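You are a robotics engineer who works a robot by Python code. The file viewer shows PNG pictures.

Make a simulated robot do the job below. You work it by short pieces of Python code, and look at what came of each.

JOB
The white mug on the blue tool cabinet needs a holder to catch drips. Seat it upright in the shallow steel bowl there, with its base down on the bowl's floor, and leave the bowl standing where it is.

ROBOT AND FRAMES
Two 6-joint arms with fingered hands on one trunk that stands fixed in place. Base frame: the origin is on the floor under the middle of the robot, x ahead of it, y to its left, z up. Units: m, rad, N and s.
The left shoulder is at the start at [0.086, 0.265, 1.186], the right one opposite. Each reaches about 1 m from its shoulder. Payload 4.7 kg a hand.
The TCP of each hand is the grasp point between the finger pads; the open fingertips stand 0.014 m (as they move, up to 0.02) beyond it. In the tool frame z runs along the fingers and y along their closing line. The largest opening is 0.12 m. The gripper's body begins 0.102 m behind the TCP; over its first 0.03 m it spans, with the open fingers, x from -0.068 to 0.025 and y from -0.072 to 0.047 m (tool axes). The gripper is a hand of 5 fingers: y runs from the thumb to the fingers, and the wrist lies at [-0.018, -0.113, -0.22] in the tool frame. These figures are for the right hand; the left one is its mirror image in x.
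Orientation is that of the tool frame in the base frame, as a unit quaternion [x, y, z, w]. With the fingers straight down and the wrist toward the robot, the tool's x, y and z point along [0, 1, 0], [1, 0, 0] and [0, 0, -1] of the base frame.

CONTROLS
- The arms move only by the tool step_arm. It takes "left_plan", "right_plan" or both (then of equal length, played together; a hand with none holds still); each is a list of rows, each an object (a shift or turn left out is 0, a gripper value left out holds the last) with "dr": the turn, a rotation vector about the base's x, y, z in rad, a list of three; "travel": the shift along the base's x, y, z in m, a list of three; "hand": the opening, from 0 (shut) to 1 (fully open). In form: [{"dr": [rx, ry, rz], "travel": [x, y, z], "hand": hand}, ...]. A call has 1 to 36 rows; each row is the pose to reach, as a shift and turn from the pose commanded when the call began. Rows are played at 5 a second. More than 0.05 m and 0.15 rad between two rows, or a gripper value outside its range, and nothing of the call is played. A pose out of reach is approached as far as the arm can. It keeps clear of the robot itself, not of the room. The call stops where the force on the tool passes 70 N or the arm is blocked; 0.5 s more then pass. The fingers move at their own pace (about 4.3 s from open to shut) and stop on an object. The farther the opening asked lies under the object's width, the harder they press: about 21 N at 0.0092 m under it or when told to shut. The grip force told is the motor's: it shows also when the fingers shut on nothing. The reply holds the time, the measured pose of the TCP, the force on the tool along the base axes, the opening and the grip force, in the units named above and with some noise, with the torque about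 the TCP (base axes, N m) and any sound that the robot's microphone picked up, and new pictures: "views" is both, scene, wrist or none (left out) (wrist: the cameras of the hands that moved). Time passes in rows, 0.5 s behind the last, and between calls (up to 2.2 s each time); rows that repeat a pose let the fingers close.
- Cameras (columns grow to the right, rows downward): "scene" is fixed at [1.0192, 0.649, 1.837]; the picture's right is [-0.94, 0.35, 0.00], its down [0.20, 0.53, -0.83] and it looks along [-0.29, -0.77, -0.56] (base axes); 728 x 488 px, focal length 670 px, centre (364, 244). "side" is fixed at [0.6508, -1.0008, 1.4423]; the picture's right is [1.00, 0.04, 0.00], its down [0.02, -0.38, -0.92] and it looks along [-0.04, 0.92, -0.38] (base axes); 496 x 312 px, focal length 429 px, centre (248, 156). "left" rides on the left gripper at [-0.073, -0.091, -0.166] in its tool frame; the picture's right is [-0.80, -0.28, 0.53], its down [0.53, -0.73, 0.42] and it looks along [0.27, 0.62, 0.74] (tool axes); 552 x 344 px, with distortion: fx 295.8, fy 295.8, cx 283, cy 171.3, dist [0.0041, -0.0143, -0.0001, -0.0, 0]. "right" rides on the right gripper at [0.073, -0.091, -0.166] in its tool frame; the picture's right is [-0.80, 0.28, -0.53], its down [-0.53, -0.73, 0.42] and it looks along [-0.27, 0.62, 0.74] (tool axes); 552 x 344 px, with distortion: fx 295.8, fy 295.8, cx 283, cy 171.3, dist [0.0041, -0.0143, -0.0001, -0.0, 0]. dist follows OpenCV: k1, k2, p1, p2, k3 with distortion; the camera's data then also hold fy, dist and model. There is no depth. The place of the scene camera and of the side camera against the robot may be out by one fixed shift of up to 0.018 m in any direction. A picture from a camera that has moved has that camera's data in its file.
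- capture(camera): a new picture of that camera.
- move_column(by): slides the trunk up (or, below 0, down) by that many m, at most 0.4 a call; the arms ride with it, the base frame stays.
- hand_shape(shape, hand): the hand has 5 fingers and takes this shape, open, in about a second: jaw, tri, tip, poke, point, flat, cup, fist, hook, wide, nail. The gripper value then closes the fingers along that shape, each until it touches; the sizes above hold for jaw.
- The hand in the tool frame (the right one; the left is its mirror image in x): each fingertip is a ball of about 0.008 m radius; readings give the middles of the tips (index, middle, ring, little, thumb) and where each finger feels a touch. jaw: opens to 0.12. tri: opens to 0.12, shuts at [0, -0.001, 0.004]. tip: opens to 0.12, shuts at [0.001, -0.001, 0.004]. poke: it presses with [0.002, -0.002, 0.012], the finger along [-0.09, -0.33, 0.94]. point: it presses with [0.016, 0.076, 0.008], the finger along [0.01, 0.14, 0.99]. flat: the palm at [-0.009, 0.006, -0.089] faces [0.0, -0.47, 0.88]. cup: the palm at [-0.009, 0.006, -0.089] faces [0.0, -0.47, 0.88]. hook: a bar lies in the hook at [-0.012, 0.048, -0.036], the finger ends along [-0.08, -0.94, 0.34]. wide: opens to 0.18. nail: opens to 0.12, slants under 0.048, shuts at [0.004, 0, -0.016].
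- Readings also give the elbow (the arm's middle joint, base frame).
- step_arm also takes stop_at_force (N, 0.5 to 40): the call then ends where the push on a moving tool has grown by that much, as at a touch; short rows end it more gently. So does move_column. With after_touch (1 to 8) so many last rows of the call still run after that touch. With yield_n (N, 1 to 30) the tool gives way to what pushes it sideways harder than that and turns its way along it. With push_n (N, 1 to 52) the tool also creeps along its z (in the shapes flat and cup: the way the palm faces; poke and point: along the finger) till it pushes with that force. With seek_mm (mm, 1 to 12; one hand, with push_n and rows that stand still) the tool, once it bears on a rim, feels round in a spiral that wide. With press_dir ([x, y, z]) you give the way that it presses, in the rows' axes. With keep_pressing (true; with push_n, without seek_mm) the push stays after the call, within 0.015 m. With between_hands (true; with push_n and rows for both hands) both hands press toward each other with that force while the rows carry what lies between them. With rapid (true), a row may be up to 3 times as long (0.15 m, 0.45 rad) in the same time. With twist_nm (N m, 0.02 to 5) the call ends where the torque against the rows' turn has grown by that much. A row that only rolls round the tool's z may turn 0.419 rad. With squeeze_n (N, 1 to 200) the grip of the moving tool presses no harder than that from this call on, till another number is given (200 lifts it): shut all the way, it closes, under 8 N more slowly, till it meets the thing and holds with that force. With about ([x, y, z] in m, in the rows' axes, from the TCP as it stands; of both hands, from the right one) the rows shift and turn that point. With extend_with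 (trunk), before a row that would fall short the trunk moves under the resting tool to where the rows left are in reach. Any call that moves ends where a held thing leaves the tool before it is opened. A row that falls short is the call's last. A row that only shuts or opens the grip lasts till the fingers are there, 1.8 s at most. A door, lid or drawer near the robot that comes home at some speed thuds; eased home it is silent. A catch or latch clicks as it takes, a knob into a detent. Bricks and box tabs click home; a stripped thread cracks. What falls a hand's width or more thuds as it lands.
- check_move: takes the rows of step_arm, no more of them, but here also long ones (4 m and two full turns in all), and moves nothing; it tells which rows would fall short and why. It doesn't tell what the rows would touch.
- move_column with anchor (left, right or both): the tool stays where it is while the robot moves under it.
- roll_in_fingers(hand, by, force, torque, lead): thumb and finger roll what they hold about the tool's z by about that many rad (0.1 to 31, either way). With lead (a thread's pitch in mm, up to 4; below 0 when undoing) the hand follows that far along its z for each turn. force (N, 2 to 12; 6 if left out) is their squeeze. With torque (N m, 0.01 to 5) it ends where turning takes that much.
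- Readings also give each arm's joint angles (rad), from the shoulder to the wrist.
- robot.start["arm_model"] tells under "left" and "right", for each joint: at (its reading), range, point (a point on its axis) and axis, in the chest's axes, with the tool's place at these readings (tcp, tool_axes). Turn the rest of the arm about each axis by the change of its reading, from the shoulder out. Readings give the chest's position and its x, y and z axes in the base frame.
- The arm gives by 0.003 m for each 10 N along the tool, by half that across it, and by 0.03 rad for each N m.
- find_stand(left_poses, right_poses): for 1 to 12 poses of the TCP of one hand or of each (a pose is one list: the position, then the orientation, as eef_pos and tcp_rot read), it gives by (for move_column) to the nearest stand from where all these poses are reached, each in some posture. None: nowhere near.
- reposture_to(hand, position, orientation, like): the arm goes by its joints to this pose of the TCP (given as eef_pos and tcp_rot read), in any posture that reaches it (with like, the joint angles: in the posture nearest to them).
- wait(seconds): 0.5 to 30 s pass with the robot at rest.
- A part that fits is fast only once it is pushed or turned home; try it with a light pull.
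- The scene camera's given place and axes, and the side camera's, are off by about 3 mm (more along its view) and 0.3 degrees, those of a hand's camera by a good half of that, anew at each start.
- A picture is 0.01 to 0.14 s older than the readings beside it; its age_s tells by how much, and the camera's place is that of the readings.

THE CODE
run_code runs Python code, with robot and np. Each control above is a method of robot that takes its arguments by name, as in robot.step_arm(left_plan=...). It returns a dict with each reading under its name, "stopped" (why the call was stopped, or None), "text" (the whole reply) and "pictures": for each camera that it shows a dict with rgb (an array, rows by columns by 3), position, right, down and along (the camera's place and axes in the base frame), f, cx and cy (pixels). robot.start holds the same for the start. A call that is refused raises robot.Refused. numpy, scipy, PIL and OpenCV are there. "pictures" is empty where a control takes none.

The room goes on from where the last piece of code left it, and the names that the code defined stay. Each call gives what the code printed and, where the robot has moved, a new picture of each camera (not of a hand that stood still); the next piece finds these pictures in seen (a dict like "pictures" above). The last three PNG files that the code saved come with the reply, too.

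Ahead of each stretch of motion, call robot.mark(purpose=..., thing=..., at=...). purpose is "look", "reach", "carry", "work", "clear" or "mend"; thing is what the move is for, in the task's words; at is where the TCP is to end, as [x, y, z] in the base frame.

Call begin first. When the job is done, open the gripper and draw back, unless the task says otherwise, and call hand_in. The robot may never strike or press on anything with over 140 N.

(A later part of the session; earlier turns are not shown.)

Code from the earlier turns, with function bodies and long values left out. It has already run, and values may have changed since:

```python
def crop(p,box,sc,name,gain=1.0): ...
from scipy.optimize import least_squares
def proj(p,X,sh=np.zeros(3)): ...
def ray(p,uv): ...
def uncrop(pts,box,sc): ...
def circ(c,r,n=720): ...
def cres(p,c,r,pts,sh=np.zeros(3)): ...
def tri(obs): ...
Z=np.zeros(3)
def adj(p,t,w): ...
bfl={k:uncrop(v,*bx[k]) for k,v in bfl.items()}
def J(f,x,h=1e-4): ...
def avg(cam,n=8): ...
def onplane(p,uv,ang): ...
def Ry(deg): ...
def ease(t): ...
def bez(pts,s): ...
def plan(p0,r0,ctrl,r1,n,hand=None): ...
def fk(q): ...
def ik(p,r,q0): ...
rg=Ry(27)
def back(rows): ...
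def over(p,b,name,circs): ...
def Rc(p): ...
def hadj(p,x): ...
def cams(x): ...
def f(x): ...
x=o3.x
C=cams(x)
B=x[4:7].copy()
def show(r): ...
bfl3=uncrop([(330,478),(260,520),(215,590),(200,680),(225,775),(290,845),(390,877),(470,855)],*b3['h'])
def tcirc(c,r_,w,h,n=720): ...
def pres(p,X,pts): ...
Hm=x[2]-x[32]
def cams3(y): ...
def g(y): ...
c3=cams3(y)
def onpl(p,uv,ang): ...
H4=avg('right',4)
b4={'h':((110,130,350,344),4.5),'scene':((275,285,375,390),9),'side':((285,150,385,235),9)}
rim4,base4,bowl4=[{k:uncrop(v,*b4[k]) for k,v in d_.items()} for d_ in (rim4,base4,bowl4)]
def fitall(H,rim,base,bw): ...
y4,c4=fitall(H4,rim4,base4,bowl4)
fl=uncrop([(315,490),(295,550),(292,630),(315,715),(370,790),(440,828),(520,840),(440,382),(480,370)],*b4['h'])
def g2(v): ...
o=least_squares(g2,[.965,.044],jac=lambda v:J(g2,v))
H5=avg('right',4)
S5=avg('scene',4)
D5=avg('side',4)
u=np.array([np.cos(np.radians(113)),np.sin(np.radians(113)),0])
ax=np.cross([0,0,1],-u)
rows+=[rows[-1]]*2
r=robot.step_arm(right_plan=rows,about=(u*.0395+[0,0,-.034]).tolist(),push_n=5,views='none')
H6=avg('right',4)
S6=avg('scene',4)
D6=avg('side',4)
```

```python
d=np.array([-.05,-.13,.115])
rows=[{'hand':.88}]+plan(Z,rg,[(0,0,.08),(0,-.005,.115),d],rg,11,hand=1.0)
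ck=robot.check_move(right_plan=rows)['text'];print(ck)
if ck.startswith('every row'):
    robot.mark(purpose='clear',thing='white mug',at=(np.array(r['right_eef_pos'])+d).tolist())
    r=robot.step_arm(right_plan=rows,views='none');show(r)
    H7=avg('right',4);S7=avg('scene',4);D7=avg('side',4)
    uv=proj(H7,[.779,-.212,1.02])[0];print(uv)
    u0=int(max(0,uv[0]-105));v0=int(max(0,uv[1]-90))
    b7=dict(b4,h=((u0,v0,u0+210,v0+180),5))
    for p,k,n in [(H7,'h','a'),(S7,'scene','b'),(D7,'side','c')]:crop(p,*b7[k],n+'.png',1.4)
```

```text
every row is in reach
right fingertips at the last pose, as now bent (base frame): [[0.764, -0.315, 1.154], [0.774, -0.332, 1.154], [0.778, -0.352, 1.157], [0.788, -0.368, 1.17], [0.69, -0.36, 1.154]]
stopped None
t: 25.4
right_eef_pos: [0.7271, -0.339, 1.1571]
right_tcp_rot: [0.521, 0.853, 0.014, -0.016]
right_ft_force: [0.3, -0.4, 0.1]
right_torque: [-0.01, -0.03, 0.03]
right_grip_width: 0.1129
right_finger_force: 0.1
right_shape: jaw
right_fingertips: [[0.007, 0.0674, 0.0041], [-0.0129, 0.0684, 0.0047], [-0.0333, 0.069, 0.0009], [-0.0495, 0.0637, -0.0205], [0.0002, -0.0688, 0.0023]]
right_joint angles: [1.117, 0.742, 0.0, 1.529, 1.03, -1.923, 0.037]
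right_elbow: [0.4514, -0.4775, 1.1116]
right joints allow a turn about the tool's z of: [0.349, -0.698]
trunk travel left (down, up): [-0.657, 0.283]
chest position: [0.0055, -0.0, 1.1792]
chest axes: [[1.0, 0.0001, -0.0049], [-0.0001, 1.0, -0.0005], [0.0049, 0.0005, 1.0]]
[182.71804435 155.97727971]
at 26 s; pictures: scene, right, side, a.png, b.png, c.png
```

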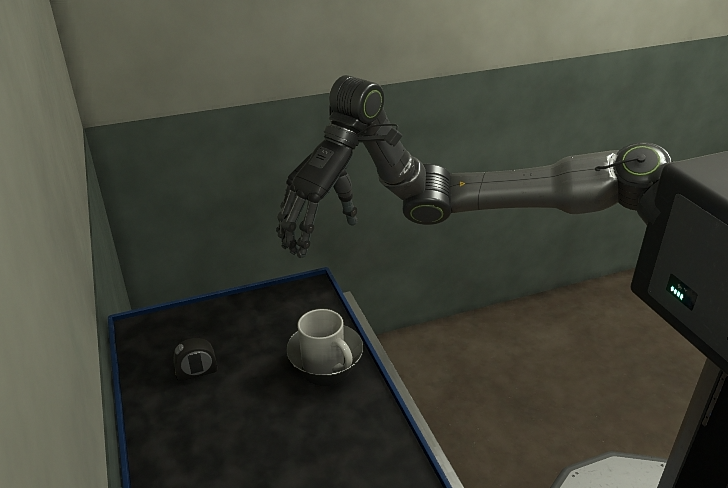

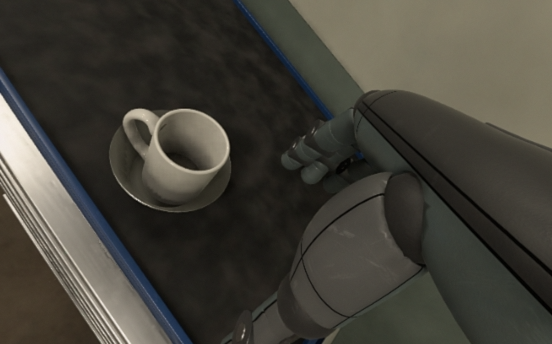

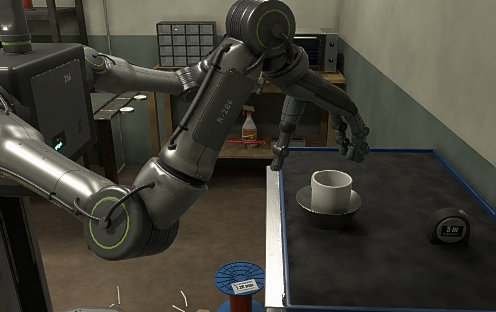

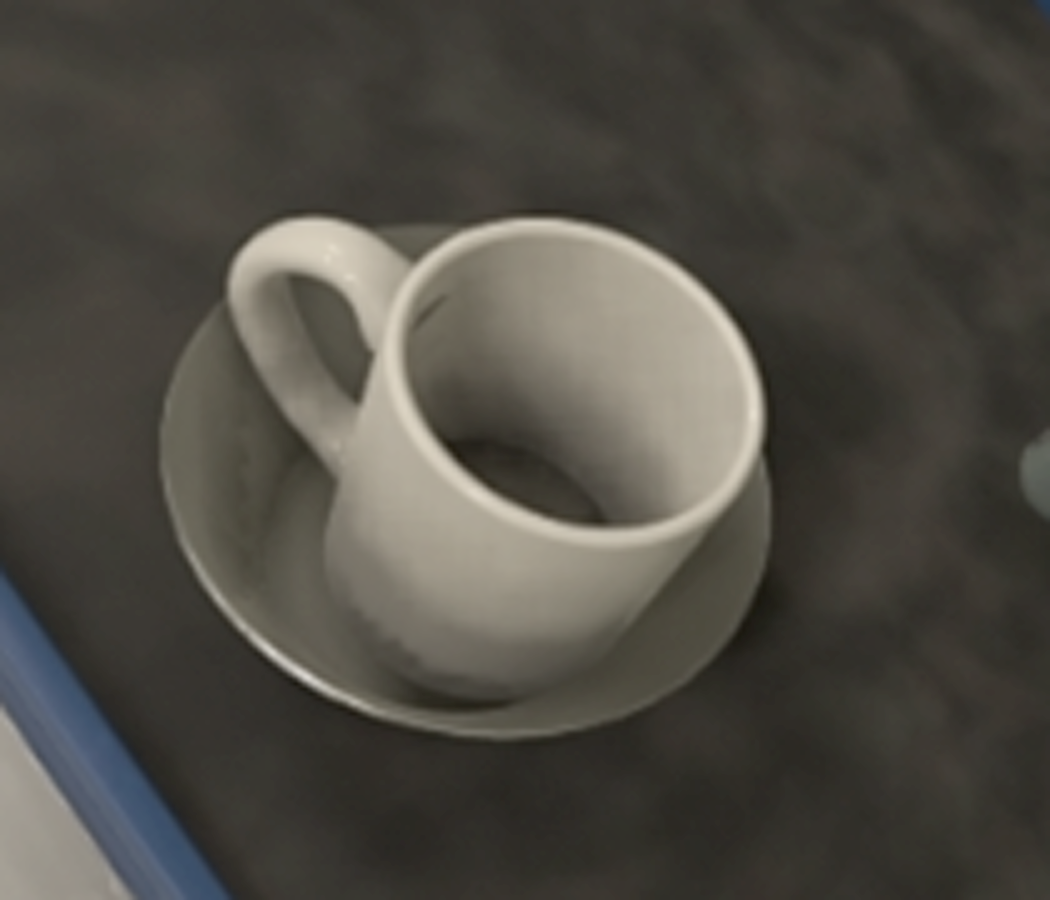

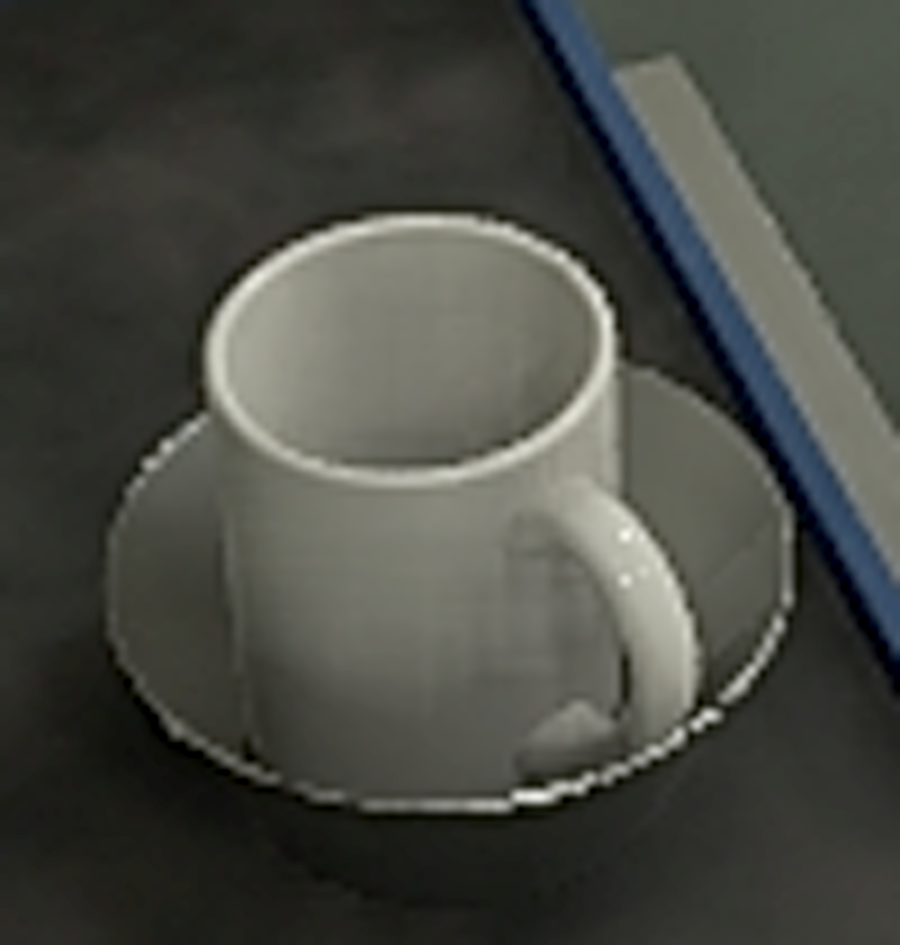

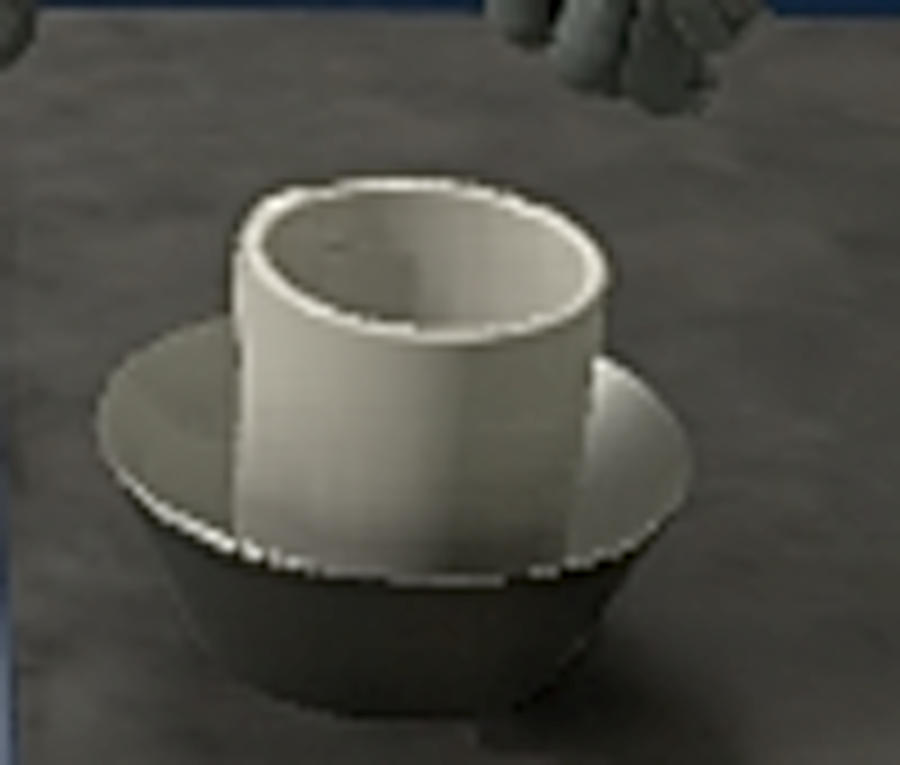

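```python
rim7={'h':[(394,350),(412,285),(465,240),(540,226),(630,248),(710,310),(752,380),(752,450),(705,512),(610,539),(520,520),(440,460),(404,400)],
'scene':[(215,360),(245,290),(320,240),(420,221),(510,236),(580,283),(606,340),(585,405),(510,460),(400,481),(300,463),(235,415)],
'side':[(252,248),(275,212),(330,192),(400,186),(480,194),(555,223),(597,272),(570,312),(500,333),(420,333),(340,314),(280,285)]}
base7={'h':[(326,560),(345,620),(385,668),(440,695),(500,700)]}
bowl7={'h':[(220,305),(178,365),(162,450),(188,550),(250,640),(350,703),(480,736),(600,725),(700,670),(758,590),(770,510),(420,227)],
'scene':[(200,415),(140,475),(108,580),(160,718),(260,778),(400,806),(540,797),(680,742),(770,645),(793,560),(765,465),(700,402),(645,371)],
'side':[(190,330),(125,368),(100,425),(130,480),(205,533),(300,567),(410,579),(520,576),(620,547),(684,490),(675,425),(620,370)]}
rim7,base7,bowl7=[{k:uncrop(v,*b7[k]) for k,v in d_.items()} for d_ in (rim7,base7,bowl7)]
y7,c7=fitall(H7,rim7,base7,bowl7)
```

```text
[ 0.7806 -0.2162  0.9708  0.0084  0.0022  0.0007  0.0002 -0.0013 -0.0011
 -0.0001 -0.0003  0.7774 -0.2085  1.0133 -0.003  -0.0027] [0.0005 0.0006 0.0003 0.0056 0.0047 0.0008 0.0008 0.0008 0.0025 0.0024
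 0.0028 0.0003 0.0004 0.0003 0.0057 0.0063] 0.5264657642636726
mug base over its old height 0.004313961280811407 tilt [0.48184775 0.12744337] offset [ 0.00320086 -0.00766324] bowl moved [-0.00009563  0.00048678 -0.00000926] tilt [-0.17083006 -0.15744029]
at 26 s; pictures: none, as the robot has not moved
```

Request:
hand_in()

```text
Handed in.
```

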